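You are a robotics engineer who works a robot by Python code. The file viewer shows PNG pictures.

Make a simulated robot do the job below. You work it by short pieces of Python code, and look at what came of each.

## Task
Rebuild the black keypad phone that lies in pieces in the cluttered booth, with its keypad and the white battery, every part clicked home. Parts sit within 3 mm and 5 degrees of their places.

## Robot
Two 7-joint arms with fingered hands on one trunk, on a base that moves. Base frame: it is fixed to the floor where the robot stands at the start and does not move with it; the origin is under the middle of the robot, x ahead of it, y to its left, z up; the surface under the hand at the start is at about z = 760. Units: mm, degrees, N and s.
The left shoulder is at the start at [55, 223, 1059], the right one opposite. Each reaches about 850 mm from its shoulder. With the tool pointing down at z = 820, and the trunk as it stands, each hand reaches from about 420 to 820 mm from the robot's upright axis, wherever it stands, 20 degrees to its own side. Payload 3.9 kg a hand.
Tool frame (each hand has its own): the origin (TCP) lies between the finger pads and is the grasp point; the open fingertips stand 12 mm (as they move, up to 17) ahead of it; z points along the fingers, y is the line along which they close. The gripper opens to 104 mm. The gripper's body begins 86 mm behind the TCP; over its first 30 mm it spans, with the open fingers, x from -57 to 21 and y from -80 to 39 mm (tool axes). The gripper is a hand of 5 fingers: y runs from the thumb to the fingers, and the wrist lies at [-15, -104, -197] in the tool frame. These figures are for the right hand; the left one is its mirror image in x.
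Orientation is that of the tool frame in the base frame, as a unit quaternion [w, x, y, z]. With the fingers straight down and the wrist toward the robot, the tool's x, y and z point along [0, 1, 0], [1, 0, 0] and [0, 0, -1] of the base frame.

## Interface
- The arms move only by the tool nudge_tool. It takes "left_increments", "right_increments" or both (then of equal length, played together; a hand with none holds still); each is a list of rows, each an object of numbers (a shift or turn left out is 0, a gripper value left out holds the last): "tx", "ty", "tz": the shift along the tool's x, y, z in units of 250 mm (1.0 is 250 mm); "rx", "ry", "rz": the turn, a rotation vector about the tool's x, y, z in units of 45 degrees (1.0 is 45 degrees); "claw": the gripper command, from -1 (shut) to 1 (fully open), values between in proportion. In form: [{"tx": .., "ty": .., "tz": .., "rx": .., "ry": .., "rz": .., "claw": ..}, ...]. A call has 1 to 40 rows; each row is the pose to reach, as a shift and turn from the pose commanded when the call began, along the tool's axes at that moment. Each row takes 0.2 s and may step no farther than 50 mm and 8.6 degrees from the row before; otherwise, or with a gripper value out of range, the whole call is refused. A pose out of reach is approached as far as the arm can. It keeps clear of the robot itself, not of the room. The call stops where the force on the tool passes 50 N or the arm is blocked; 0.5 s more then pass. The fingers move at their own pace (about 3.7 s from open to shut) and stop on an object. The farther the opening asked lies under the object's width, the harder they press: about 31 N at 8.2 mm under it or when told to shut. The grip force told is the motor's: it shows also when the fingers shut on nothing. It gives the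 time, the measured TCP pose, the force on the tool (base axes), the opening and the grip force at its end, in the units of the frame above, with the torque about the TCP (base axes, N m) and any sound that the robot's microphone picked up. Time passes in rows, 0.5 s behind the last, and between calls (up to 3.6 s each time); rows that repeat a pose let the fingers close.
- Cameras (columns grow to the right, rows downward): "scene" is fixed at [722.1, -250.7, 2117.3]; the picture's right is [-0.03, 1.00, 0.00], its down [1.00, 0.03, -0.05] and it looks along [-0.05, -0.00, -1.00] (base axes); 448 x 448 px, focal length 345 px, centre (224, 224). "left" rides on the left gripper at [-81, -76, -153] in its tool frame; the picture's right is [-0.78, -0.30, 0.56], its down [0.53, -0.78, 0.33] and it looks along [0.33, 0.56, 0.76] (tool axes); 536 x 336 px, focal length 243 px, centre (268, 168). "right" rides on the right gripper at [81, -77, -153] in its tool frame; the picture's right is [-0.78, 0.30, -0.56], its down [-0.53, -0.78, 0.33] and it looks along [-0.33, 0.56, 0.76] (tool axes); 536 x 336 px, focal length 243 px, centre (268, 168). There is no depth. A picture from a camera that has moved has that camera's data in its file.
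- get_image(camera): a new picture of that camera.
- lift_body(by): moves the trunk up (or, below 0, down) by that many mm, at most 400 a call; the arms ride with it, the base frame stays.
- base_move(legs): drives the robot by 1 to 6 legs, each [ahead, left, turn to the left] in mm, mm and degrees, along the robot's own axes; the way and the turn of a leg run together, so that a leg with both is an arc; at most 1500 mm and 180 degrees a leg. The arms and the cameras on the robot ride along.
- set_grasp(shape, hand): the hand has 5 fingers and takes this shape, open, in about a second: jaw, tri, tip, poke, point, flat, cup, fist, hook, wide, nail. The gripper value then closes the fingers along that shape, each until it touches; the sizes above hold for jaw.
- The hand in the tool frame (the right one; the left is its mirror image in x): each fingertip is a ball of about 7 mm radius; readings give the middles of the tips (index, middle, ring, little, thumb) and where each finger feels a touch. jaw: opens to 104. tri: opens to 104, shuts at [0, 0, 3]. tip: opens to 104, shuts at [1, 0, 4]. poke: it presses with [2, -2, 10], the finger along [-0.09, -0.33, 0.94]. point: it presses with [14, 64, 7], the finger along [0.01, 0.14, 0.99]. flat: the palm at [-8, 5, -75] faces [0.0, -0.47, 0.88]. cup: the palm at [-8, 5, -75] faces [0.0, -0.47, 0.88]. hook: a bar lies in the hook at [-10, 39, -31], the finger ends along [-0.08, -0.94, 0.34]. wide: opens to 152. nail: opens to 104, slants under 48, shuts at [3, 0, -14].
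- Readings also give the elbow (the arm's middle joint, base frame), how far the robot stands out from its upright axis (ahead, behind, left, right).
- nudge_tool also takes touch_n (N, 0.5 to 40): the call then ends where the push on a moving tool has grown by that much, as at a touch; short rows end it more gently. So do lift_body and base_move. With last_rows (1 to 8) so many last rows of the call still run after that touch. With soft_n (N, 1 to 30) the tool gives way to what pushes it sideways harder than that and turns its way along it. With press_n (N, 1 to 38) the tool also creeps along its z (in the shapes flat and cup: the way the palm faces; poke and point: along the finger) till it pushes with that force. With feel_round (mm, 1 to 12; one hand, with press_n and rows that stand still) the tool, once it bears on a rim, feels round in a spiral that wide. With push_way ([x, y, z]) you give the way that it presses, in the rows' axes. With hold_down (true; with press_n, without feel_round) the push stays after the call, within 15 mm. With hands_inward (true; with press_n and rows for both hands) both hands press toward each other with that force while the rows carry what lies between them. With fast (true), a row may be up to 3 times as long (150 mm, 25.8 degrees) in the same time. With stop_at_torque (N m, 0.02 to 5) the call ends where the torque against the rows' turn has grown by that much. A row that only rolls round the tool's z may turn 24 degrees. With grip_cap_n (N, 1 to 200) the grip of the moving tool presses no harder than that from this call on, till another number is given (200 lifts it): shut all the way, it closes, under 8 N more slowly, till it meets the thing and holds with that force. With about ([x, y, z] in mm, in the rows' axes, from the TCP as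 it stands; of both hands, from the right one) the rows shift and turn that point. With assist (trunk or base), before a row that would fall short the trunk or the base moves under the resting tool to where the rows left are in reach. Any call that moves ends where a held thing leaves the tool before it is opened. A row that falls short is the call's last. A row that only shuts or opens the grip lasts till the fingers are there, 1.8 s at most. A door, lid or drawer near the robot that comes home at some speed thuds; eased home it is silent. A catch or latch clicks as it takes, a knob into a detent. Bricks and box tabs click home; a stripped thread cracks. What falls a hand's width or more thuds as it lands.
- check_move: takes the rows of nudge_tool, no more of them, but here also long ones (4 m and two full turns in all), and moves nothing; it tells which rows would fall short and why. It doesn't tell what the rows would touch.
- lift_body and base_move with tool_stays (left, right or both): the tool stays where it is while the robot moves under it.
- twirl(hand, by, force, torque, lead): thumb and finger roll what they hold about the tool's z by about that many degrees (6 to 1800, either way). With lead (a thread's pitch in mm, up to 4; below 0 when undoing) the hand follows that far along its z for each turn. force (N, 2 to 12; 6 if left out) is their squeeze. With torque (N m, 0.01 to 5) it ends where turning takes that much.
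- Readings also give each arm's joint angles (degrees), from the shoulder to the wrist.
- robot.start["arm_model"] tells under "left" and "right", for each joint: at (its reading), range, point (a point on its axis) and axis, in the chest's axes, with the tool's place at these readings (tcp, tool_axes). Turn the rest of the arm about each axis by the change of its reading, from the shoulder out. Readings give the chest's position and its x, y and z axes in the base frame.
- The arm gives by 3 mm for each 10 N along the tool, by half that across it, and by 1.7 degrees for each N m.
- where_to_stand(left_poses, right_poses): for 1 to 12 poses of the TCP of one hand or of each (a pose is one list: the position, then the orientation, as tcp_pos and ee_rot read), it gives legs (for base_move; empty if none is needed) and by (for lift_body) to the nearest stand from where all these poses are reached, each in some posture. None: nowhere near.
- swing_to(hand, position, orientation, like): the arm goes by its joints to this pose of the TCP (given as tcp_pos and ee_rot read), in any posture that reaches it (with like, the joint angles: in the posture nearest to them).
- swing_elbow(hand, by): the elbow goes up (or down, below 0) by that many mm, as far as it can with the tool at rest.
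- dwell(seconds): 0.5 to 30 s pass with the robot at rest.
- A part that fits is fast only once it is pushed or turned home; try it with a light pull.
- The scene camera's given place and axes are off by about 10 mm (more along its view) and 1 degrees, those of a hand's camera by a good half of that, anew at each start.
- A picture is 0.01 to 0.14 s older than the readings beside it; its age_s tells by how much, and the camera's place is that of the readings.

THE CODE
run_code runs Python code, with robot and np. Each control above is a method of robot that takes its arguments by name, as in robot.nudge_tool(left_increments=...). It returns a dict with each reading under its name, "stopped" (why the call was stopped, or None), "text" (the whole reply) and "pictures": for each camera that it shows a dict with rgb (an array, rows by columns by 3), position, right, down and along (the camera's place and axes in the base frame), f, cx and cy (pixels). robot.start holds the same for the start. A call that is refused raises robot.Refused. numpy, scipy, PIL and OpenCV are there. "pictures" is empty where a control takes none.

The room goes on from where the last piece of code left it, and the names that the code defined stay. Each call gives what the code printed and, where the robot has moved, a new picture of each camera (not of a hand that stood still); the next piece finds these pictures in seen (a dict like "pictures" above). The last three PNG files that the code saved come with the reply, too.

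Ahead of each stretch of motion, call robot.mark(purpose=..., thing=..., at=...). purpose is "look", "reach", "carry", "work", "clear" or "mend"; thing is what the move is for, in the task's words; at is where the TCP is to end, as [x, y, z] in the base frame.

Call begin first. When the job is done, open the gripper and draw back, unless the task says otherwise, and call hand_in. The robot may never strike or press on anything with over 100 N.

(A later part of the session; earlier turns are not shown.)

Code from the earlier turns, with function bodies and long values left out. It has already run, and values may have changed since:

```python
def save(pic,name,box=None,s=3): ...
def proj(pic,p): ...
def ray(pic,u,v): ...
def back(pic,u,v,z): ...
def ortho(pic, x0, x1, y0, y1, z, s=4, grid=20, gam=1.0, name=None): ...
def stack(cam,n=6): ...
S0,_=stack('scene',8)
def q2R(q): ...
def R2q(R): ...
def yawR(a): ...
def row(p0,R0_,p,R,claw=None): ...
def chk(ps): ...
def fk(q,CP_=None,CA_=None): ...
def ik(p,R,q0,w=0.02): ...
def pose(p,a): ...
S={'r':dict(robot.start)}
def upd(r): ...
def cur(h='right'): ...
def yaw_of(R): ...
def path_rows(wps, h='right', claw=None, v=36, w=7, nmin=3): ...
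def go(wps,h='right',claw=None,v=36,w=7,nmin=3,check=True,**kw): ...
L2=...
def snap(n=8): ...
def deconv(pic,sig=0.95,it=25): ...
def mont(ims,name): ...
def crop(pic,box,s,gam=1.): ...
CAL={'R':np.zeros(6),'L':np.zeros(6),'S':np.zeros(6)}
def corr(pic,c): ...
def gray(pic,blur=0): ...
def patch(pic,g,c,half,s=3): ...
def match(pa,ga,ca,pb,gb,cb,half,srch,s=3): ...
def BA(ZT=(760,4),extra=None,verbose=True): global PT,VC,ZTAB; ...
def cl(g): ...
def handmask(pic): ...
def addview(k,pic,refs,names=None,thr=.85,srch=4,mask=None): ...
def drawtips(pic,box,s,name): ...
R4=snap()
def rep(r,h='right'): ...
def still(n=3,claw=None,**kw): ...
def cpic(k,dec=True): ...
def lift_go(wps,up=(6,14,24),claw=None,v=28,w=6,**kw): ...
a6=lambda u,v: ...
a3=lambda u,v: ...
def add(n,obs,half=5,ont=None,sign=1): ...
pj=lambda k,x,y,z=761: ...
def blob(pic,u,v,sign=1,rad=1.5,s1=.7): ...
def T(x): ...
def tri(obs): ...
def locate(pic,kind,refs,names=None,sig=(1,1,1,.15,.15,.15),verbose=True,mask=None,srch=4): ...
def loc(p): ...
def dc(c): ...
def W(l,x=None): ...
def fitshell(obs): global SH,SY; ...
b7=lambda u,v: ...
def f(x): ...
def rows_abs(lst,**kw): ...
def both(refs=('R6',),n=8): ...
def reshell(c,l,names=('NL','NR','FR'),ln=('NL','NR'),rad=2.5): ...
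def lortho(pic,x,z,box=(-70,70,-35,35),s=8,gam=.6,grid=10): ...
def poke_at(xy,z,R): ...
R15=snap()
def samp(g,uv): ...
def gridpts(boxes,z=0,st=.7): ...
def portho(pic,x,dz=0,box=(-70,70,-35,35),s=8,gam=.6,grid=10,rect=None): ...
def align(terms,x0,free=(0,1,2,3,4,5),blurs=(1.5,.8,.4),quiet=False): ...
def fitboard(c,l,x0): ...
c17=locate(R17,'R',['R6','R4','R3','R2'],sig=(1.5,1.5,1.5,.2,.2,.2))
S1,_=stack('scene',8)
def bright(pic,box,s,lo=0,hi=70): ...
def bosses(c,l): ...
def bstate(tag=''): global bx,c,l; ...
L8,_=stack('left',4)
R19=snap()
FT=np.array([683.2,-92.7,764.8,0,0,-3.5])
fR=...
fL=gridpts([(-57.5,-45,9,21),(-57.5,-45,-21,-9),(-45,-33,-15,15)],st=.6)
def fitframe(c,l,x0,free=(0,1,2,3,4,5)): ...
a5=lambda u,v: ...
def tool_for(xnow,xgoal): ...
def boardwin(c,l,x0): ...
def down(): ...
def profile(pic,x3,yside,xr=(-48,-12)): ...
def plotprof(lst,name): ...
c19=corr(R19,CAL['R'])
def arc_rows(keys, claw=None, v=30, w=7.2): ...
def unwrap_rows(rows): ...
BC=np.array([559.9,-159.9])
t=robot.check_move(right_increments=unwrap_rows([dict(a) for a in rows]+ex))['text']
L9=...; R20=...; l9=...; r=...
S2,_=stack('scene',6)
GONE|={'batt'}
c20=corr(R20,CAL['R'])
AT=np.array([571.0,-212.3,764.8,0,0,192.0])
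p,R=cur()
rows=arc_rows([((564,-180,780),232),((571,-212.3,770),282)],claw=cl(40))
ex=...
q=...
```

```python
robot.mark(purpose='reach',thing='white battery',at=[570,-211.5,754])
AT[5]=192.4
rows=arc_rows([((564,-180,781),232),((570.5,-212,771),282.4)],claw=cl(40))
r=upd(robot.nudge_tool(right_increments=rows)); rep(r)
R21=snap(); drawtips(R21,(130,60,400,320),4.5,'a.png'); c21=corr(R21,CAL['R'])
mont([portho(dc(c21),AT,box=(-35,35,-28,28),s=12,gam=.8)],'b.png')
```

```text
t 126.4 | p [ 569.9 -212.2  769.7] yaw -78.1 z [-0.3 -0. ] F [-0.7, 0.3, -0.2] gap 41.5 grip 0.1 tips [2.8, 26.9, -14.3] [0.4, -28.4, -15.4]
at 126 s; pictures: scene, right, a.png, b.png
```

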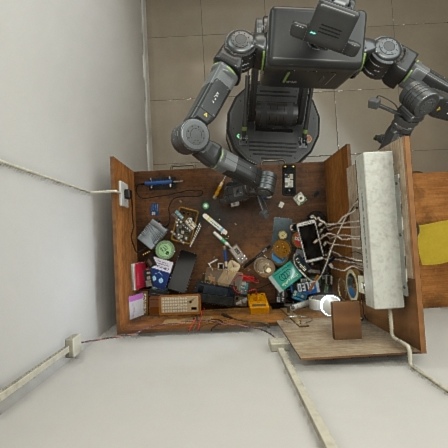

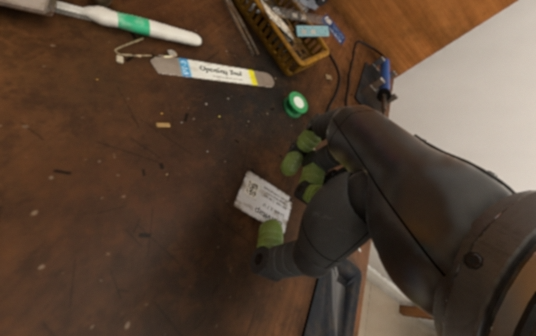

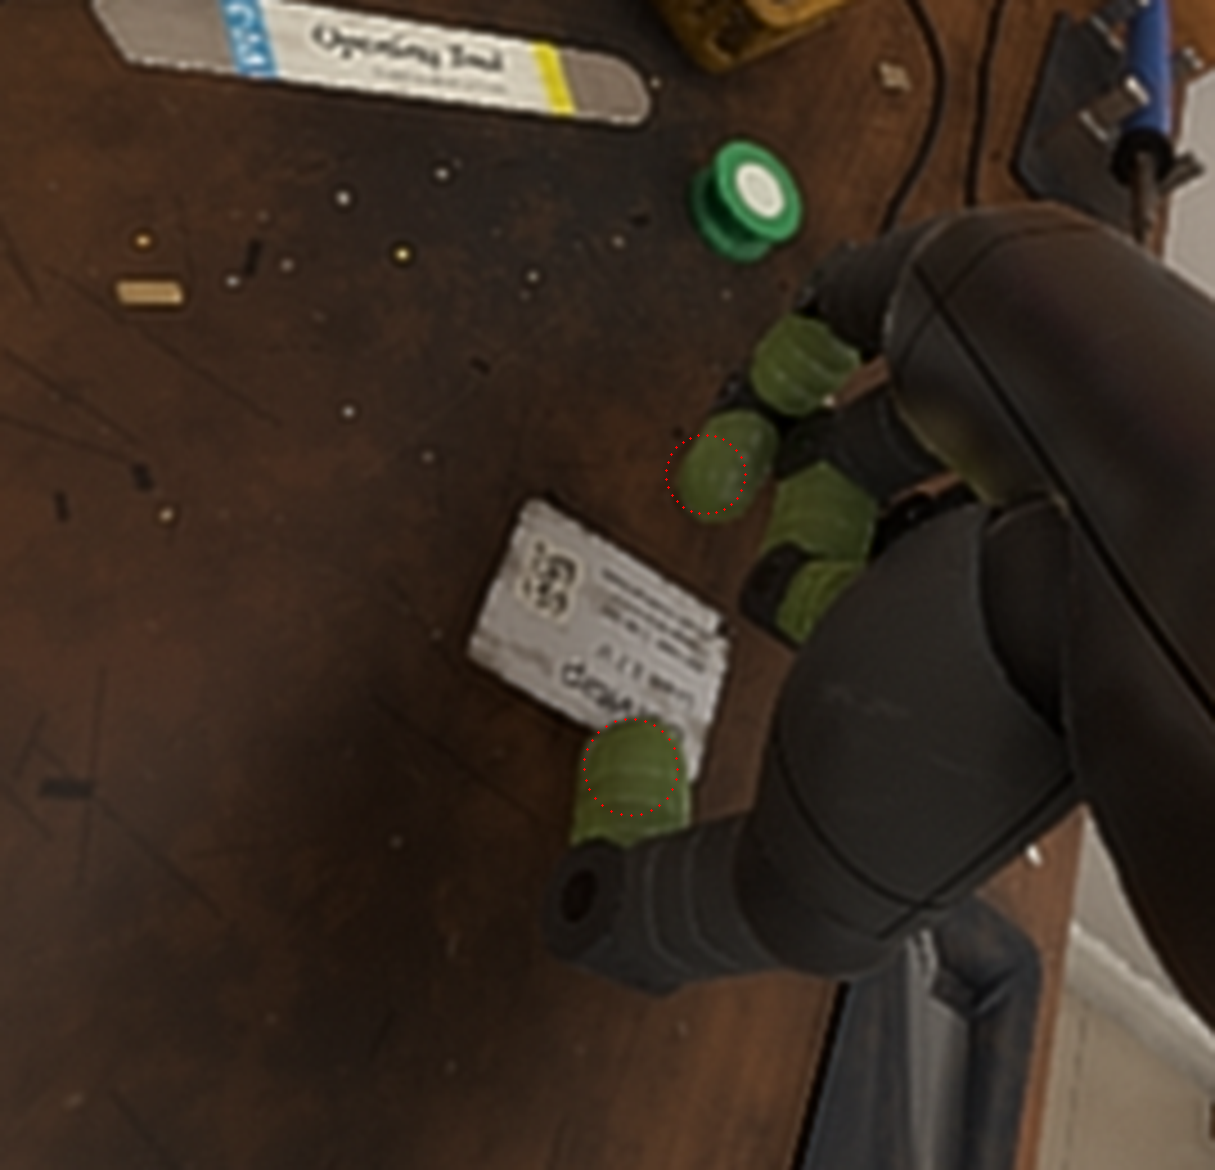

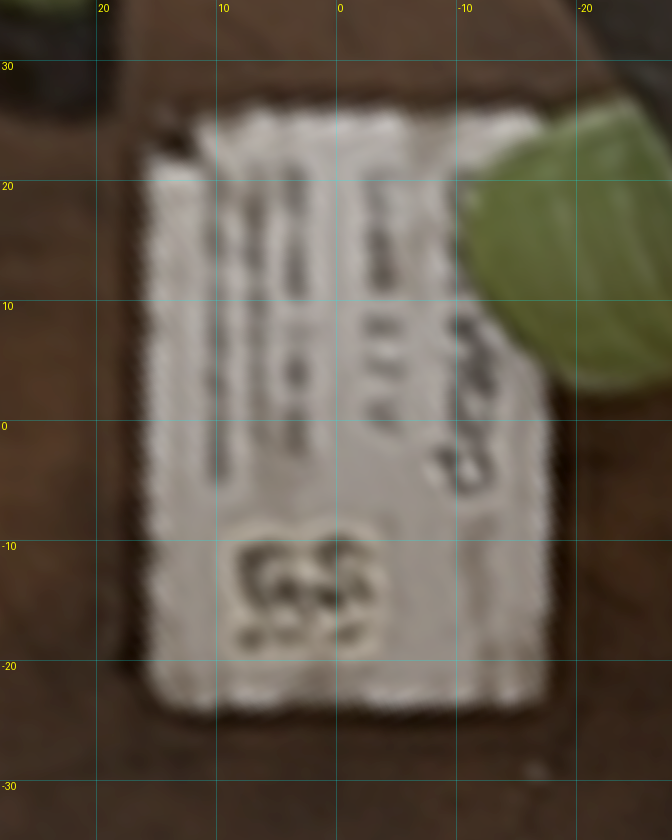

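```python
p,R=cur(); Rg=yawR(282.2)
r=go([((p[0],p[1],750),Rg)],v=5,touch_n=2)
if cur()[0][2]<757:
    r=still(3,press_n=3)
    r=still(4,claw=-1,press_n=3,grip_cap_n=6)
R22=snap(); drawtips(R22,(190,110,350,290),6,'a.png')
```

```text
t 128.4 | p [ 569.7 -212.5  753.8] yaw -77.6 z [ 0.2 -0.1] F [-0.6, -0.4, 1.4] gap 41.6 grip 0.2 tips [1.6, 26.9, -13.8] [0.4, -28.4, -15.4]
    right_touch: [[5.5, 23.9, -6.1], -, -, -, -]
    stopped in row 7 (right hand): the force on the tool changed by as much as was asked; the commanded pose now lies on the row's line, as far along as the tool got
t 129.2 | p [ 570.1 -212.3  752.5] yaw -77.7 z [0.2 0. ] F [-0.7, -0.1, 2.5] gap 41.3 grip 0.0 tips [1.6, 26.9, -13.8] [0.4, -28.4, -15.4]
    left_mean force: [0.1, -0.16, -0.22]
    right_mean force: [-0.15, -0.41, 1.58]
    right_touch: [[4.9, 24.0, -6.7], -, -, -, -]
t 131.2 | p [ 569.9 -212.   752.5] yaw -77.7 z [0.1 0. ] F [-0.2, -1.0, 3.1] gap 29.3 grip 5.6 tips [2.3, 21.2, -13.9] [1.9, -23.3, -15.3]
    left_mean force: [-0.03, 0.11, -0.23]
    right_mean force: [-0.15, -0.05, 2.92]
    right_touch: [[0.9, 16.9, -10.6], -, -, -, [0.2, -17.3, -9.5]]
at 131 s; pictures: scene, right, a.png
```

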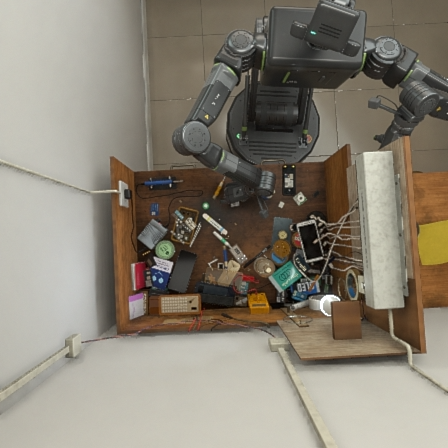

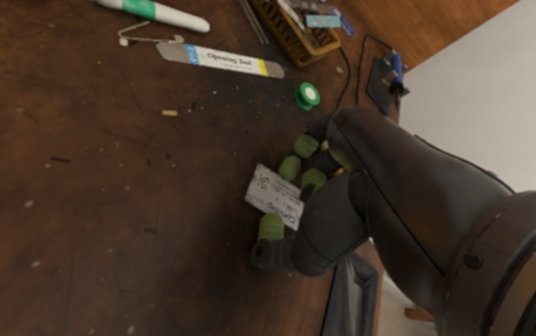

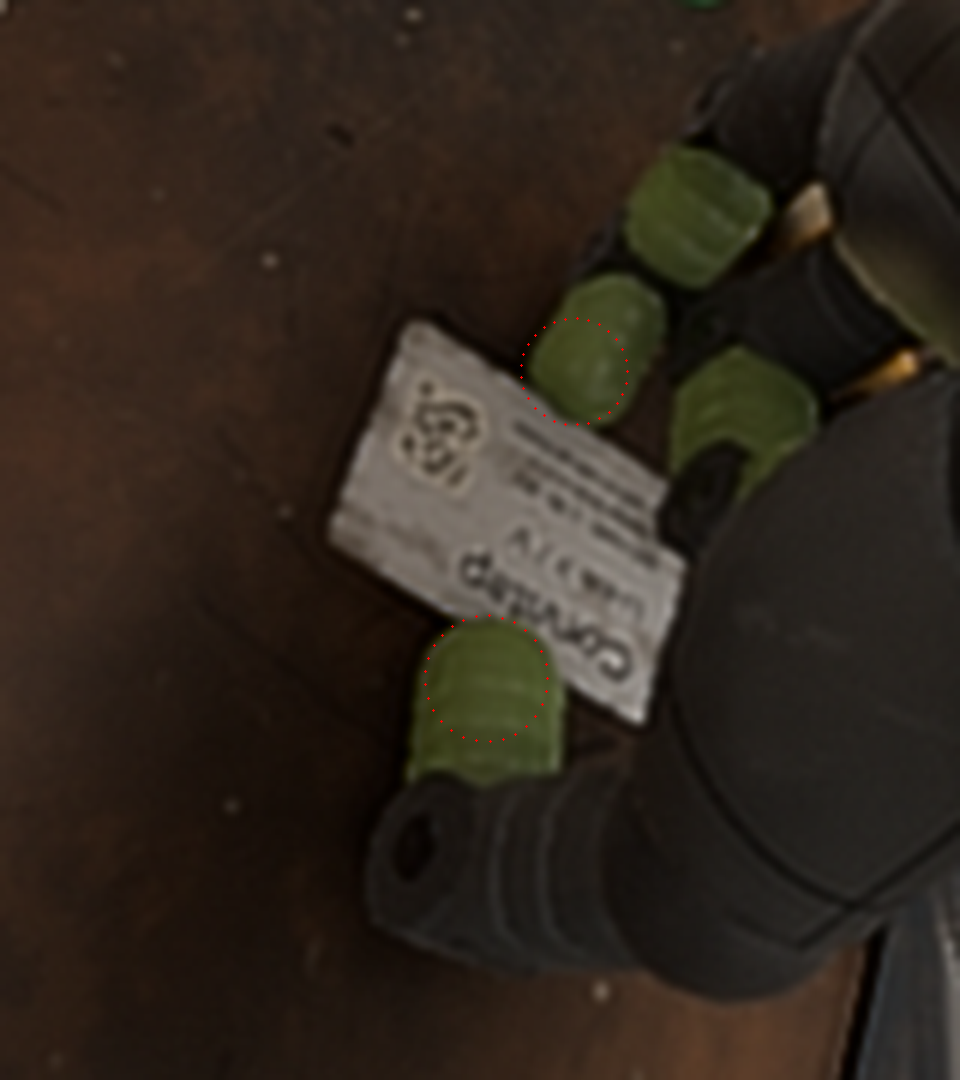

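```python
SH=np.array([482.4,2.8]); SY=2.0
robot.mark(purpose='carry',thing='white battery',at=[485,3,769])
p,R=cur()
rows=arc_rows([((570,-210,792),276),((566,-196,812),245),((556,-165,817),205),((536,-110,817),160),((503,-35,814),115),((485,3,787),92)])
lift=[row(p,R,p+[0,0,z],R) for z in(5,13)]
keep=list(S['r']['right_tcp_pos']); S['r']['right_tcp_pos']=list(p+[0,0,13])
rows=arc_rows([((570,-210,792),276),((566,-196,812),245),((556,-165,817),205),((536,-110,817),160),((503,-35,814),115),((485,3,787),92)],v=20); S['r']['right_tcp_pos']=keep
o=R.T@[0,0,13/250]
for m in rows: m['tx']+=o[0]; m['ty']+=o[1]; m['tz']+=o[2]
rows=unwrap_rows(lift+rows); t=robot.check_move(right_increments=rows)['text']; print(len(rows),t.split('\n')[0])
if t.startswith('every'):
    r=upd(robot.nudge_tool(right_increments=rows)); rep(r); print(r['right_joint angles'])
    c,l=both(); crop(dc(c),(150,90,400,320),5,.7).save('a.png'); crop(l,(400,80,536,200),8,.6).save('b.png')
```

```text
30 every row is in reach
t 137.6 | p [484.9   3.3 788.6] yaw 91.9 z [-0.1  0.5] F [0.3, 0.2, -1.1] gap 28.8 grip 5.6 tips [2.3, 21.2, -13.9] [1.9, -23.3, -15.3]
    right_touch: [[0.4, 15.4, -8.9], -, -, -, [-0.4, -18.0, -8.3]]
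[119.4, 24.2, -129.5, 110.2, -54.1, 21.1, 142.4]
R ['card', 'sq0', 'sq1', 'sq2', 'sq3', 'sq4', 'sq6'] shift [-0.8  0.5] rms 0.3
L ['wick', 'sq1', 'sq3'] shift [-1.2  0.1] rms 0.06
at 138 s; pictures: scene, right, a.png, b.png
```

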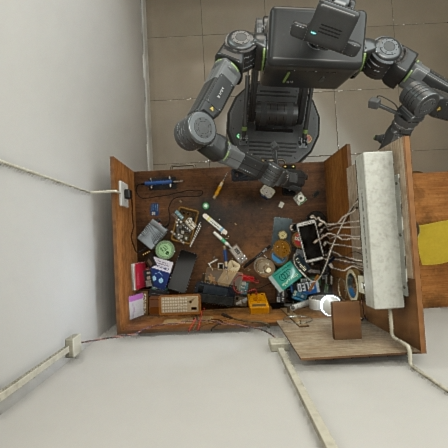

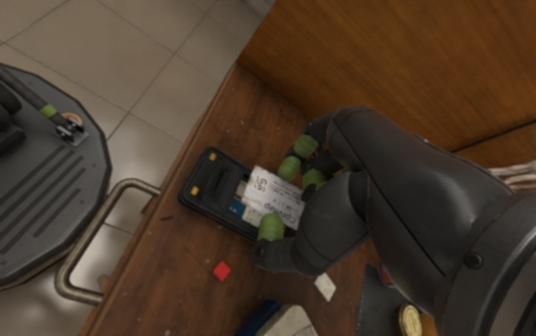

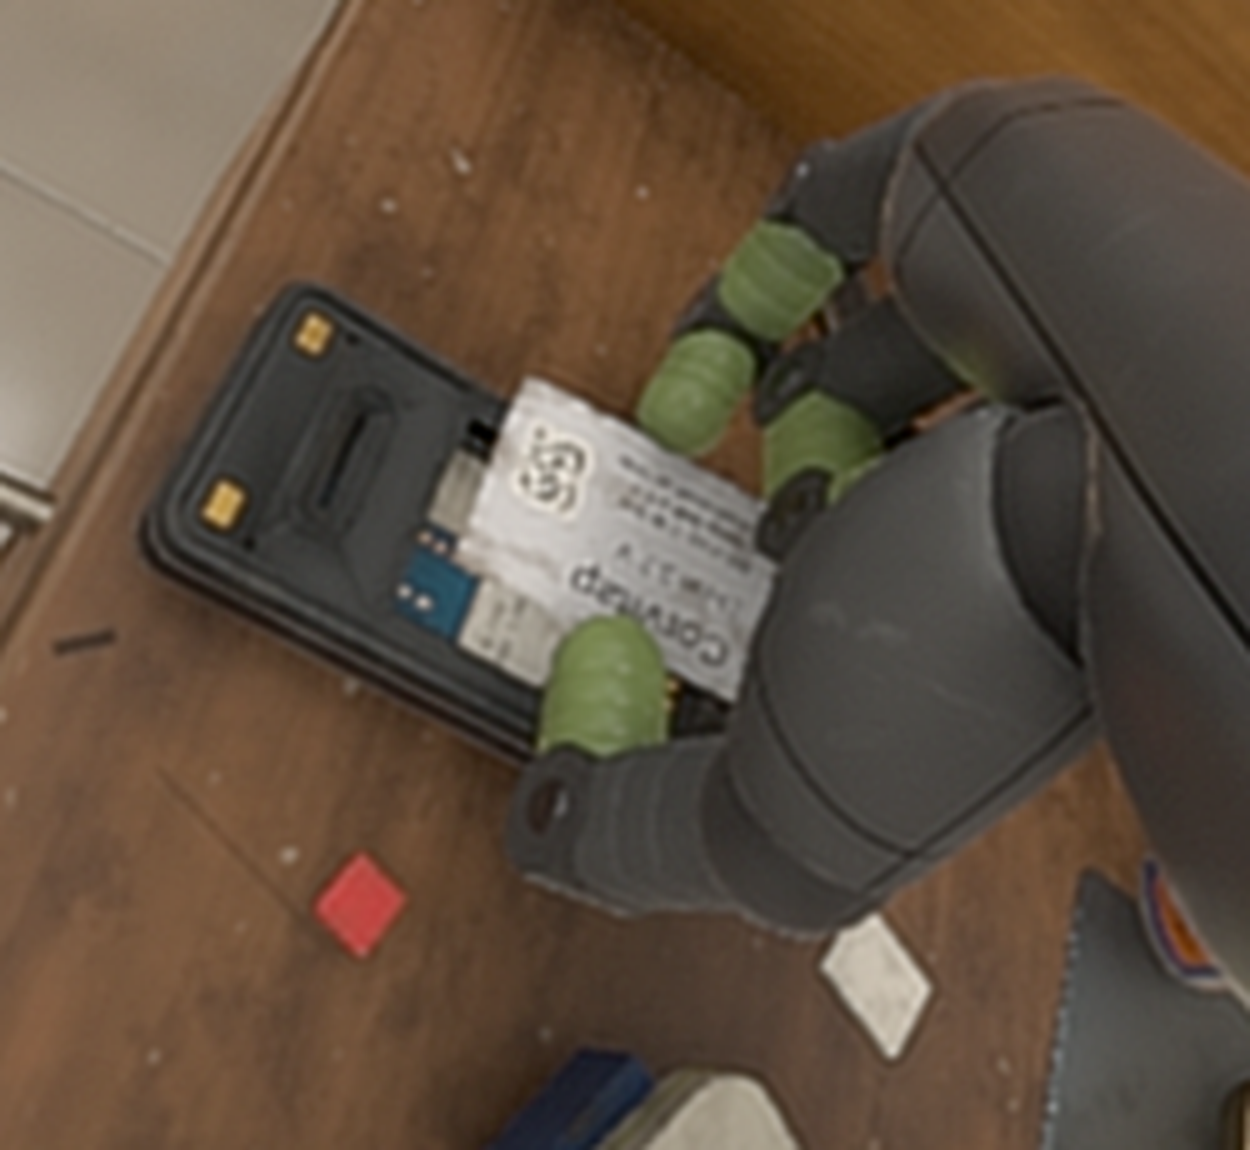

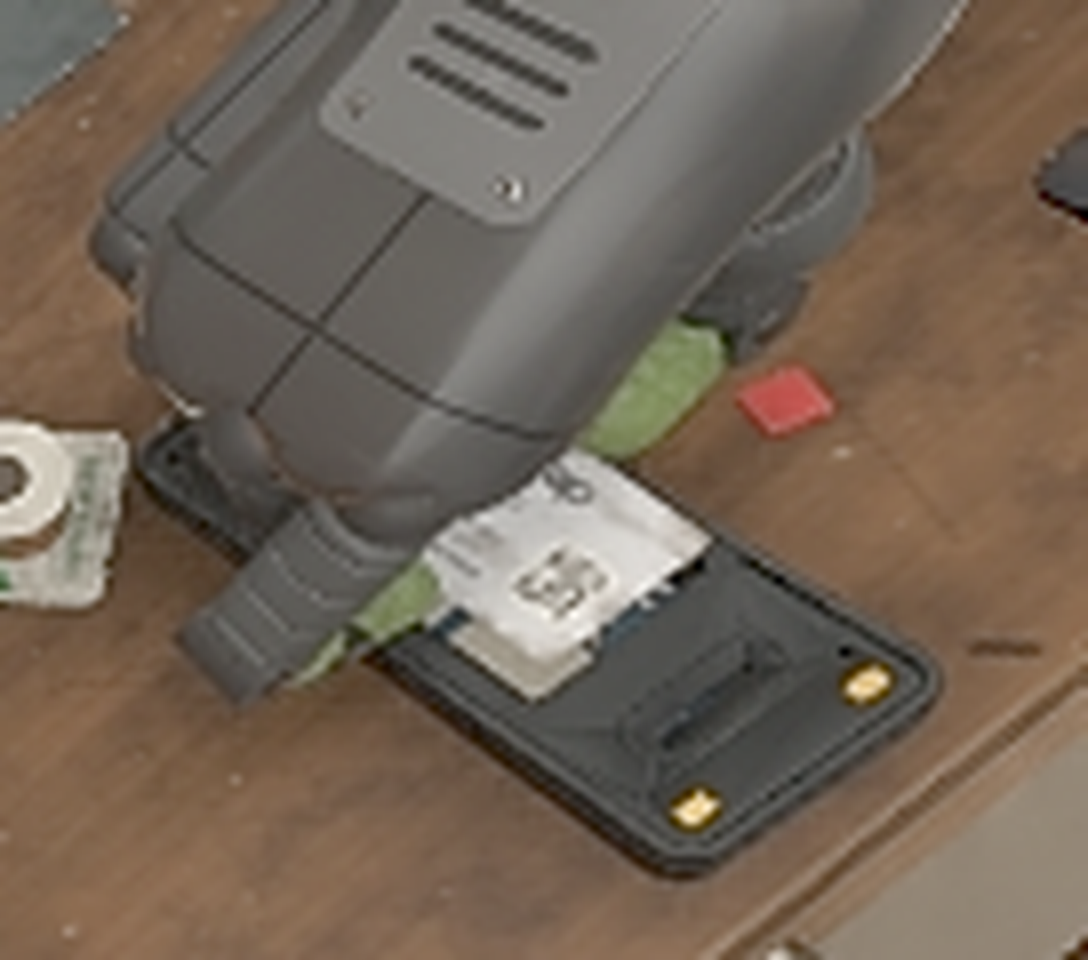

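```python
aR=gridpts([(-23,-8,-5,12),(-9,5,-9,13),(5,21,-10,10)],st=.5); aL=gridpts([(-23,-8,-5,12),(-10,-4.5,-14.5,13)],st=.5)
def fitbat(c,l,x0,free=(0,1,2,3,4,5)):
    x=align([(c20,AT,c,aR,0,.2),(c20,AT,l,aL,.9,0)],x0,blurs=(1.3,.5),free=free); R,t=T(x)
    print('battery centre',np.round(loc(t),2),'yaw rel %.2f'%(x[5]-SY),'z %.1f'%t[2]); return x
def fitphone(c,l):
    global SH,SY
    x=align([(c17,FT,c,fR,0,.2),(c17,FT,l,fL,.9,0)],[SH[0],SH[1],775,0,0,SY],blurs=(1.5,.5),free=(0,1,2,5)); SH=x[:2].copy(); SY=x[5]; return x
px=fitphone(c,l)
q=tri([(c,a5(550,467)),(l,a3(561,584))]); print(q)
ax=fitbat(c,l,[q[0]+15.3,q[1]-3,q[2],0,0,2])
mont([portho(dc(c),ax,box=(-35,35,-25,25),s=9,gam=1),portho(l,ax,box=(-35,35,-25,25),s=9,gam=1),portho(dc(c20),AT,box=(-35,35,-25,25),s=9,gam=1)],'a.png')
mont([portho(dc(c),px,s=7,gam=.5),portho(l,px,s=7,gam=.5),portho(l9,px,s=7,gam=.5)],'b.png')
```

```text
pose [482.49   2.15 774.26   0.     0.     2.6 ] ncc [0.99 0.99 0.92 0.87 0.95 0.84 0.91 0.94 0.78]
[466.2   5.9 796. ]
pose [482.22   3.24 796.97   0.73  -3.06   4.48] ncc [0.84 0.49 0.63 0.73 0.82]
battery centre [-0.2  1.1] yaw rel 1.88 z 797.0
at 138 s; pictures: a.png, b.png
```

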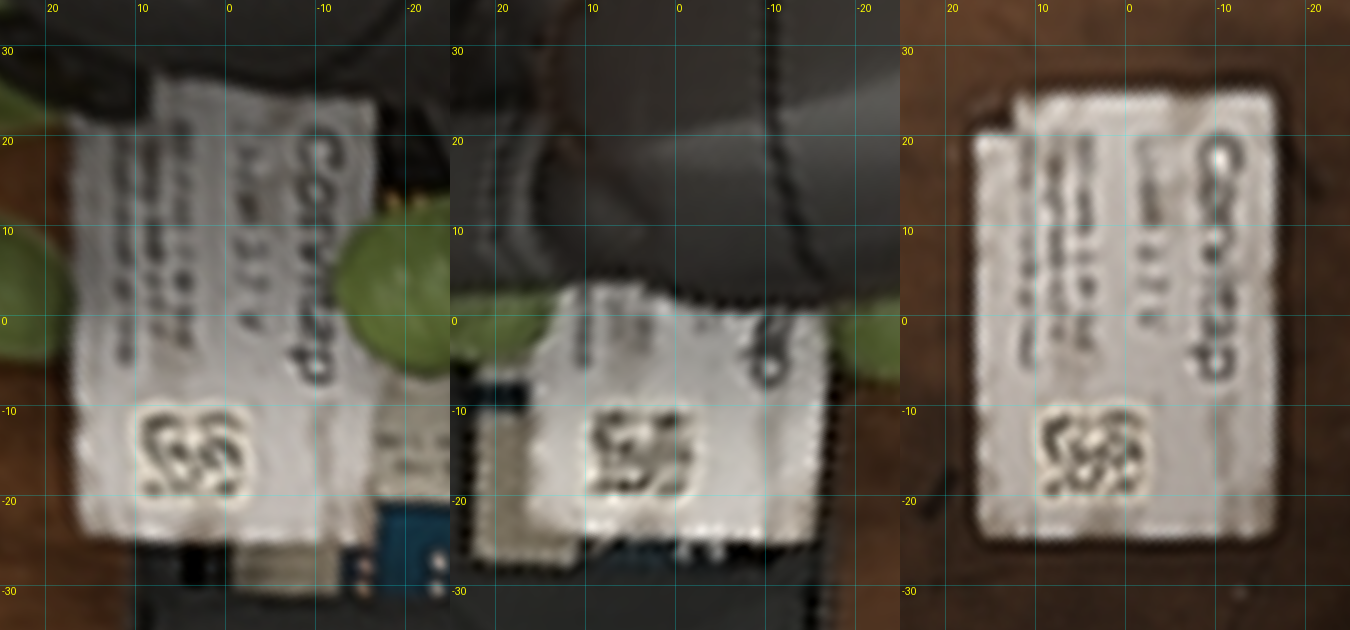

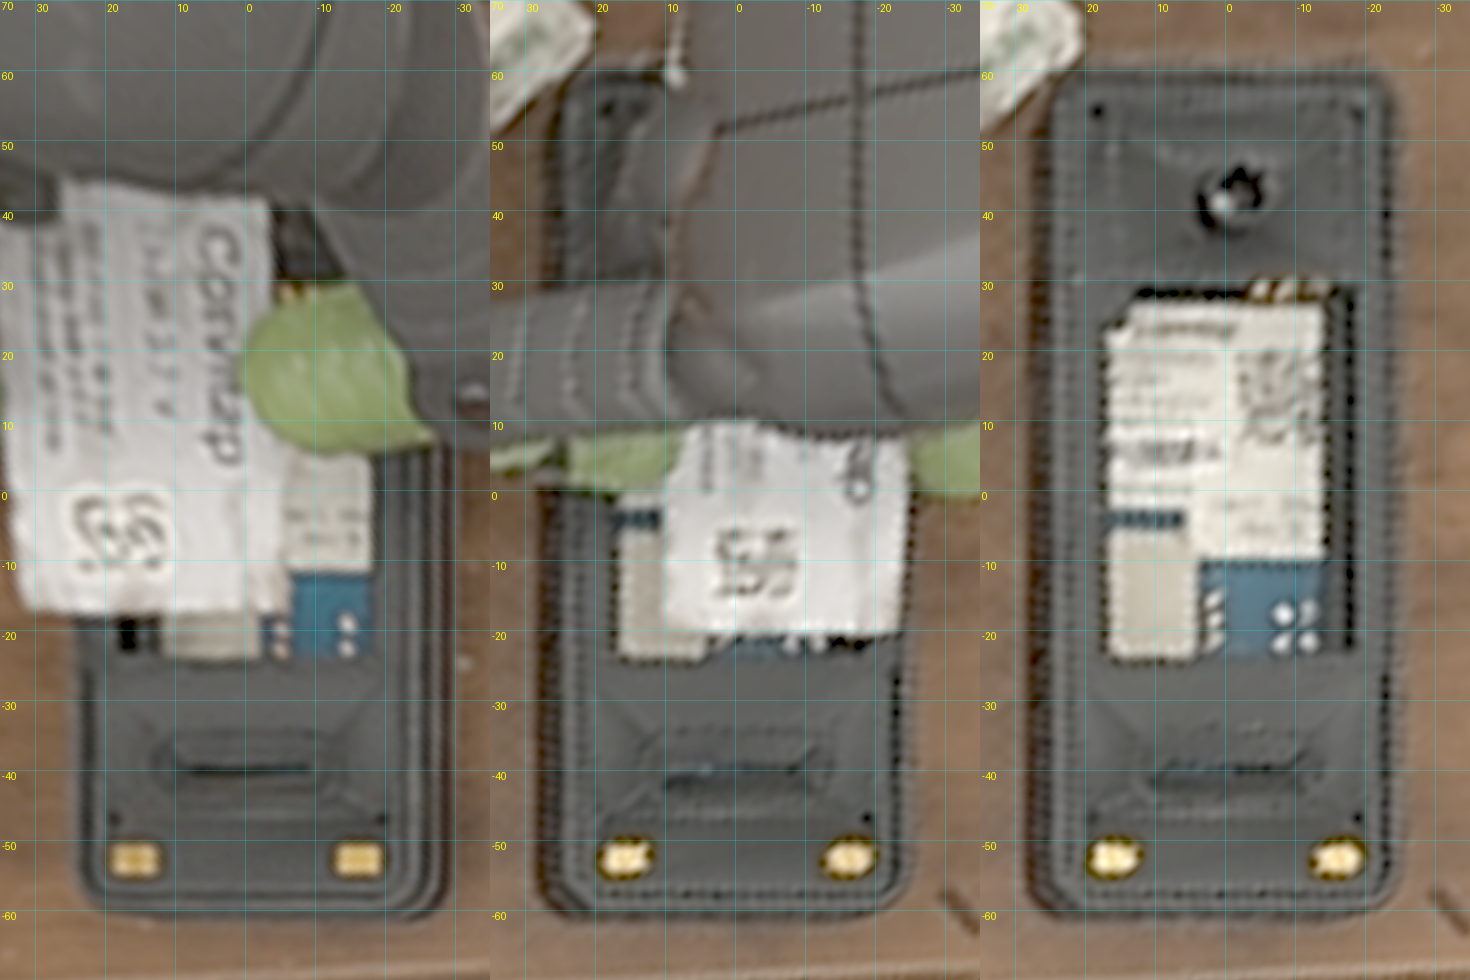

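```python
g=W([2.4,.1,0]); goal=np.array([g[0],g[1],783.5,0,0,SY])
r=go([tool_for(ax,goal)],v=4,w=1.5)
c,l=both(); px=fitphone(c,l); ax=fitbat(c,l,goal)
mont([portho(dc(c),ax,box=(-35,35,-25,25),s=9,gam=.8),portho(l,ax,box=(-35,35,-25,25),s=9,gam=.8)],'a.png')
```

```text
t 139.1 | p [487.7   1.8 773.6] yaw 90.1 z [-3.  -0.8] F [0.2, 0.5, -0.6] gap 28.8 grip 5.8 tips [2.3, 21.2, -13.9] [1.9, -23.3, -15.3]
    right_touch: [[0.1, 15.3, -8.7], -, -, -, [-0.8, -18.0, -8.1]]
R ['card', 'sq0', 'sq1', 'sq2', 'sq6'] shift [-2.   1.3] rms 0.05
L ['wick', 'sq1', 'sq3'] shift [-1.2  0.2] rms 0.06
pose [482.45   2.26 774.36   0.     0.     2.57] ncc [0.99 0.99 0.86 0.74 0.87 0.88 0.9  0.94 0.81]
pose [485.21   2.18 783.24   0.04  -1.57   1.98] ncc [0.92 0.47 0.65 0.8  0.83]
battery centre [ 2.8 -0.2] yaw rel -0.59 z 783.2
at 139 s; pictures: scene, right, a.png
```

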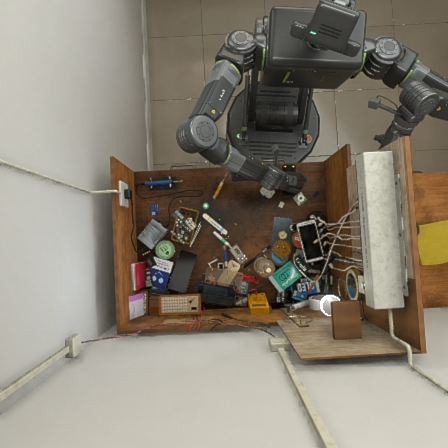

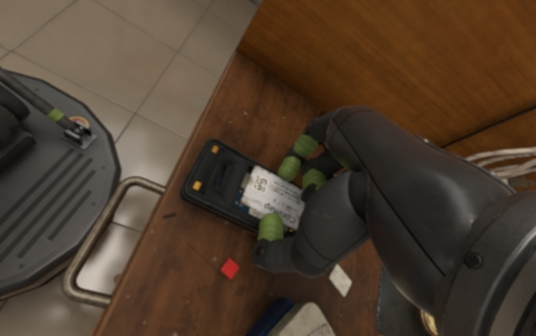

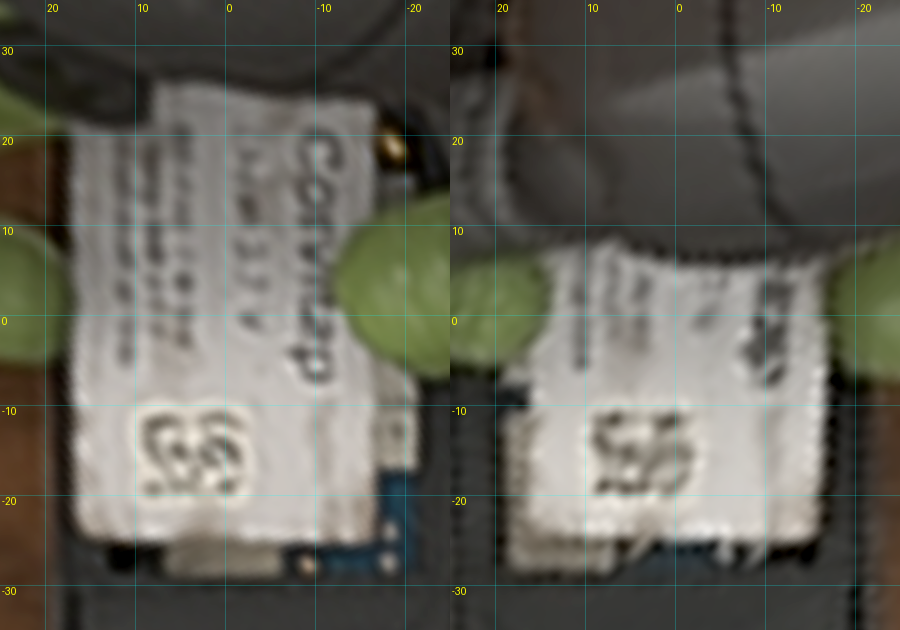

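```python
g=W([2.4,.1,0]); g1=np.array([g[0],g[1],780.5,ax[3],ax[4],SY-.2]); g2=g1.copy(); g2[2]=773
p=cur()[0]
r=go([tool_for(ax,g1),tool_for(ax,g2)],v=2,w=1,touch_n=1.5)
g1[2]=ax[2]+cur()[0][2]-p[2]
c,l=both(); px=fitphone(c,l); ax=fitbat(c,l,g1)
mont([portho(dc(c),ax,box=(-35,35,-25,25),s=9,gam=.7),portho(l,ax,box=(-35,35,-25,25),s=9,gam=.7)],'a.png')
```

```text
t 140.8 | p [486.4   2.1 769.7] yaw 90.6 z [-3.  -0.7] F [0.4, 0.4, 0.7] gap 28.8 grip 6.0 tips [2.3, 21.2, -13.9] [1.9, -23.3, -15.3]
    right_touch: [[0.0, 15.3, -8.9], -, -, -, [-1.2, -18.2, -8.3]]
    stopped in row 6 (right hand): the force on the tool changed by as much as was asked; the commanded pose now lies on the row's line, as far along as the tool got
R ['card', 'sq0', 'sq1', 'sq2', 'sq3', 'sq6'] shift [-0.2  0.6] rms 0.08
L ['wick', 'sq1', 'sq3'] shift [-1.2  0.1] rms 0.07
pose [482.52   2.13 774.35   0.     0.     2.65] ncc [0.99 0.99 0.91 0.86 0.93 0.8  0.92 0.94 0.83]
pose [484.53   2.22 778.15   0.27  -1.67   2.45] ncc [0.93 0.48 0.62 0.81 0.86]
battery centre [ 2. -0.] yaw rel -0.21 z 778.1
at 141 s; pictures: scene, right, a.png
```

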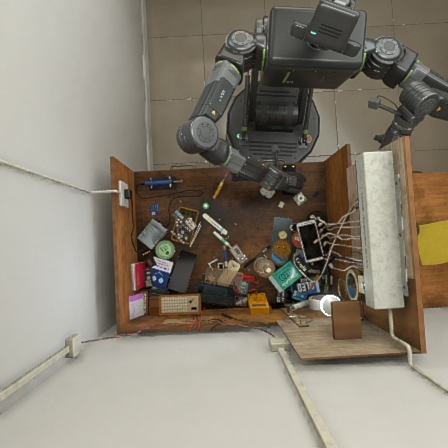

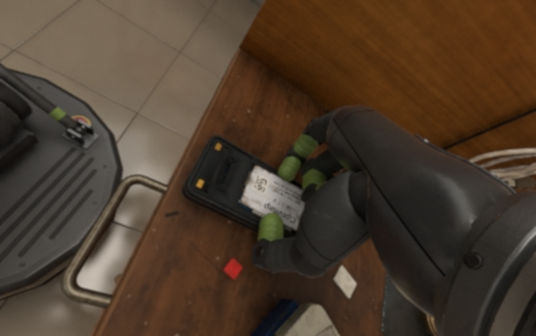

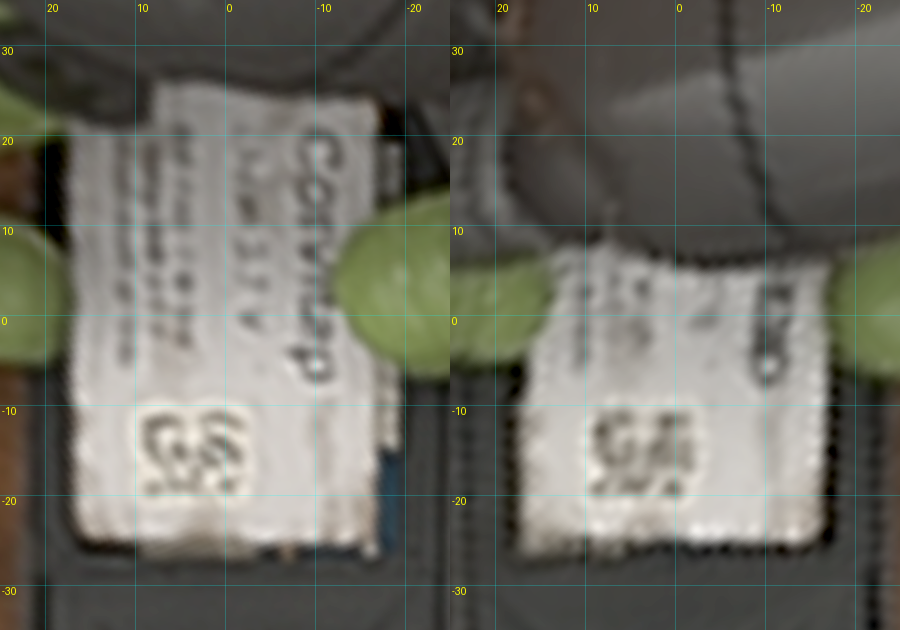

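```python
p,R=cur()
r=rows_abs([(p+[0.2,0,1.0],None,None),(p+[0.2,0,1.0],None,cl(38))])
c,l=both(); px=fitphone(c,l); ax=fitbat(c,l,ax*[1,1,0,0,0,1]+[0,0,775.5,0,0,0])
mont([portho(dc(c),ax,box=(-35,35,-25,25),s=9,gam=.7),portho(l,ax,box=(-35,35,-25,25),s=9,gam=.7)],'a.png')
```

```text
t 142.3 | p [487.5   2.9 769.9] yaw 90.6 z [-3.  -0.7] F [-0.1, -0.6, -0.4] gap 37.6 grip 0.2 tips [1.4, 25.4, -13.8] [2.2, -26.9, -14.7]
R ['card', 'sq0', 'sq1', 'sq2', 'sq3', 'sq6'] shift [0.3 1.5] rms 0.09
L ['wick', 'sq1', 'sq3'] shift [-1.1  0.1] rms 0.06
pose [482.48   2.23 774.26   0.     0.     2.68] ncc [0.99 0.99 0.87 0.82 0.97 0.81 0.9  0.93 0.79]
pose [485.17   2.59 774.23   0.44   0.85   1.21] ncc [0.92 0.5  0.71 0.83 0.84]
battery centre [2.7 0.2] yaw rel -1.47 z 774.2
at 142 s; pictures: scene, right, a.png
```

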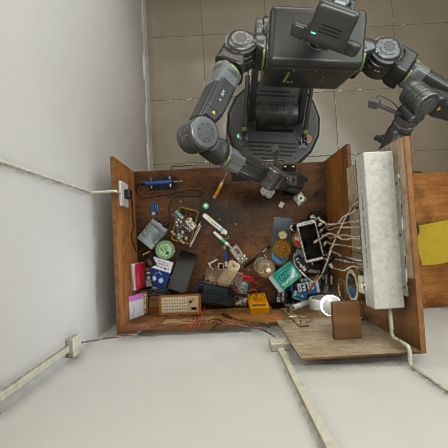

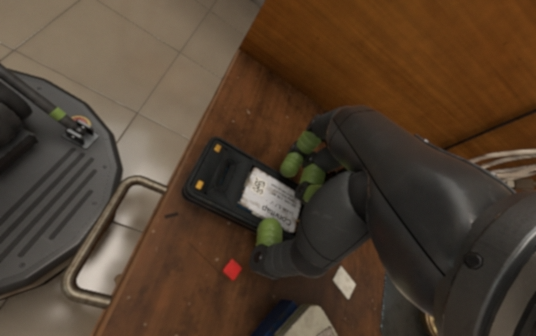

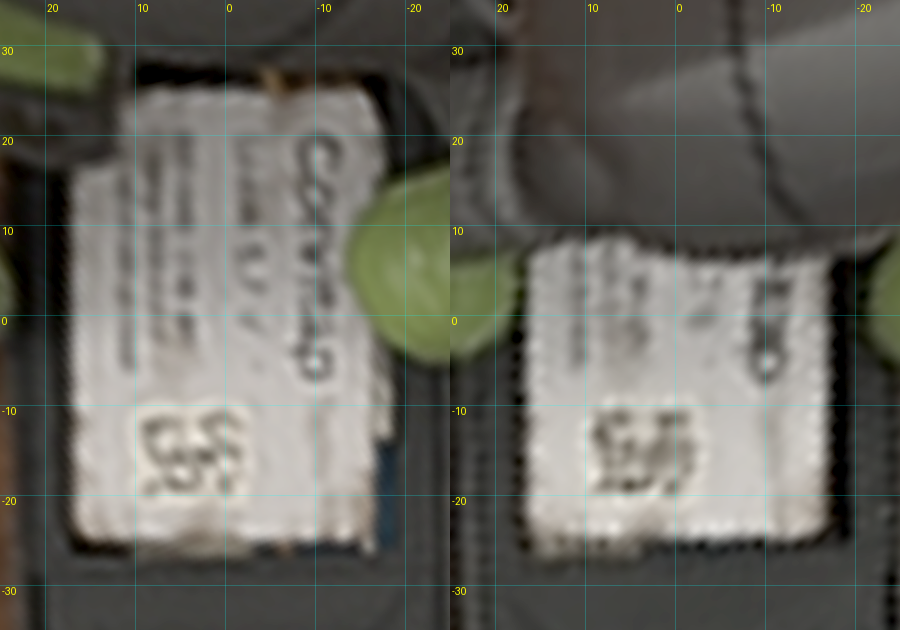

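```python
robot.mark(purpose='work',thing='white battery',at=[488,2.5,767])
p,R=cur(); t=p+[.5,-.3,4]; Rp=yawR(91.5)
r=rows_abs([(p+[0,0,3],None,None),(t,Rp,cl(12)),(t,Rp,cl(12))],grip_cap_n=10)
p,R=cur()
r=go([(p+[0,0,-10],R)],v=3,touch_n=2)
r=still(5,press_n=8)
c,l=both(); px=fitphone(c,l)
ax=align([(c20,AT,c,aR[:1],0,.2),(c20,AT,l,aL[:1],.9,0)],ax,blurs=(1,.5),free=(0,1,2)); print(loc(ax))
crop(dc(c),(170,110,340,270),6,.7).save('a.png')
```

```text
t 143.5 | p [485.9   2.1 774. ] yaw 91.6 z [-0.1 -0.2] F [0.3, -0.3, -0.2] gap 19.7 grip 0.0 tips [3.3, 13.8, -13.7] [2.1, -20.8, -15.2]
t 145.1 | p [487.7   1.6 767.9] yaw 91.6 z [-0.2 -0.2] F [-0.8, 1.0, 1.6] gap 11.8 grip 0.1 tips [2.7, 13.1, -14.0] [2.5, -13.9, -15.2]
    right_touch: [[6.6, 14.1, -7.7], -, -, -, -]
    stopped in row 5 (right hand): the force on the tool changed by as much as was asked; the commanded pose now lies on the row's line, as far along as the tool got
t 146.6 | p [487.8   2.  767.4] yaw 91.6 z [-0.1  0.2] F [-1.2, 0.3, 7.8] gap 12.3 grip 0.0 tips [2.7, 13.1, -14.0] [2.5, -13.9, -15.2]
    left_mean force: [0.05, 0.04, -0.2]
    right_mean force: [-0.22, -0.58, 6.25]
    right_touch: [[6.2, 14.1, -6.8], -, -, -, [0.7, -12.1, -6.8]]
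R ['card', 'sq0', 'sq1', 'sq2', 'sq3', 'sq4', 'sq6'] shift [-0.1 -0.1] rms 0.23
L ['wick', 'sq1', 'sq3'] shift [-1.1  0.1] rms 0.05
pose [482.47   2.05 774.4    0.     0.     2.25] ncc [0.98 0.99 0.92 0.68 0.93 0.8  0.91 0.93 0.81]
pose [485.09   2.95 774.35   0.44   0.85   1.21] ncc [0.69 0.71]
[2.6 0.8]
at 147 s; pictures: scene, right, a.png
```

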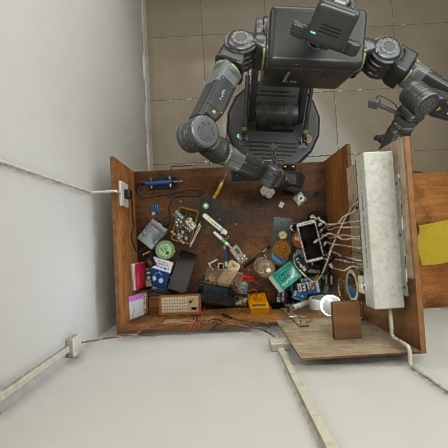

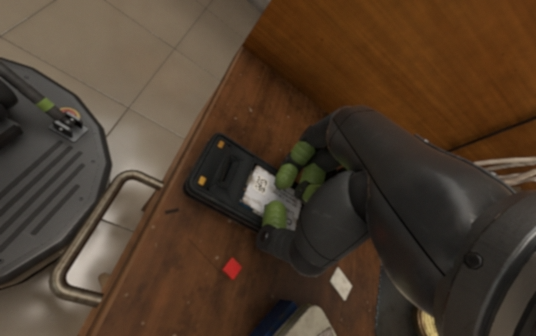

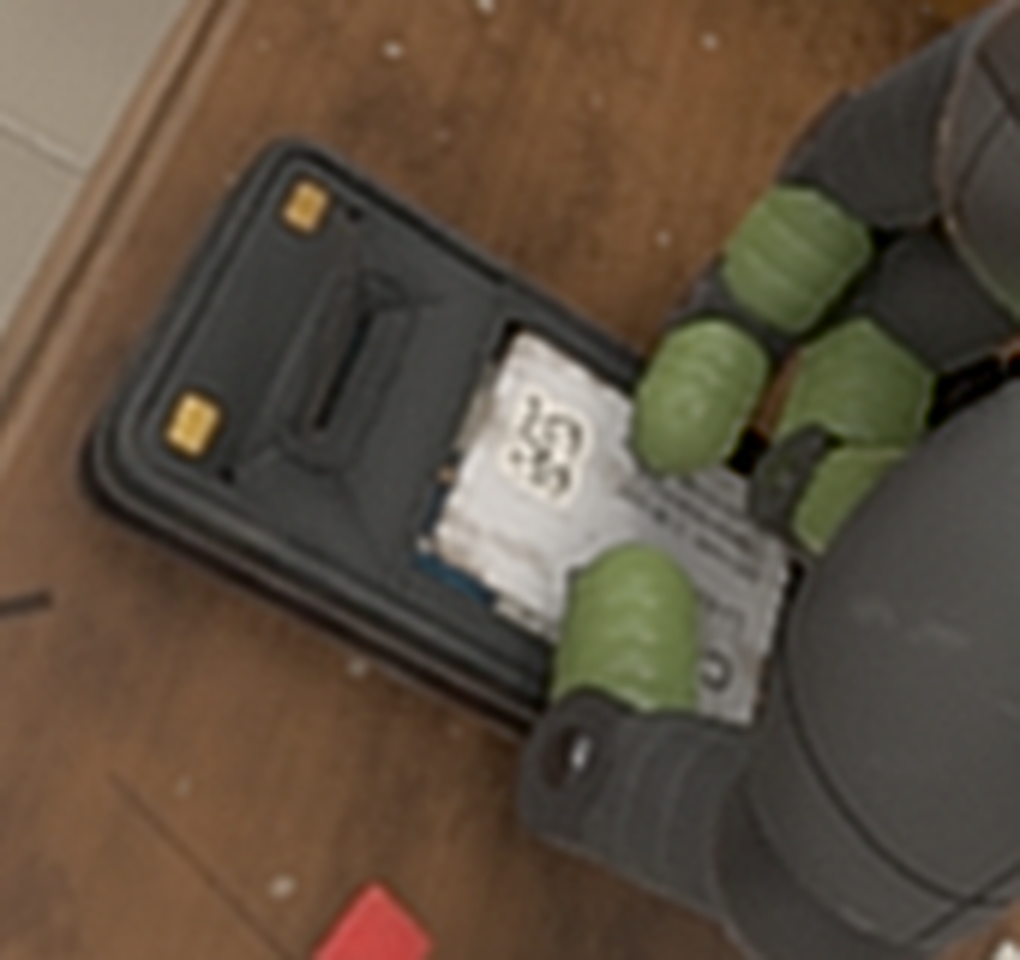

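```python
r=still(7,press_n=18)
c,l=both(); px=fitphone(c,l)
ax=align([(c20,AT,c,aR[:1],0,.2),(c20,AT,l,aL[:1],.9,0)],ax,blurs=(1,.5),free=(0,1,2)); print(loc(ax))
crop(dc(c),(170,110,340,270),6,.7).save('a.png')
mont([crop(deconv(R20),(170,120,260,210),7,.6),crop(deconv(R19),(0,170,110,270),6,.6),crop(deconv(R4),(235,90,305,160),8,.6)],'b.png')
```

```text
t 148.5 | p [486.8   2.9 767.1] yaw 91.5 z [-0.   0.5] F [-2.6, -0.6, 19.2] gap 12.4 grip 0.1 tips [2.7, 13.1, -14.0] [1.8, -12.0, -14.6]
    left_mean force: [0.07, -0.04, 0.15]
    right_mean force: [-1.64, -1.41, 16.73]
    right_touch: [[6.2, 13.4, -6.8], -, -, -, [1.4, -11.8, -7.6]]
R ['card', 'sq0', 'sq1', 'sq2', 'sq3', 'sq4', 'sq6'] shift [-0.7  0.7] rms 0.22
L ['chip', 'wick', 'sq1', 'sq3'] shift [-1.5  0.1] rms 0.09
pose [482.52   2.09 774.29   0.     0.     2.23] ncc [0.99 0.99 0.93 0.8  0.94 0.82 0.93 0.92 0.64]
pose [485.23   3.   774.04   0.44   0.85   1.21] ncc [0.68 0.7 ]
[2.7 0.8]
at 149 s; pictures: scene, a.png, b.png
```

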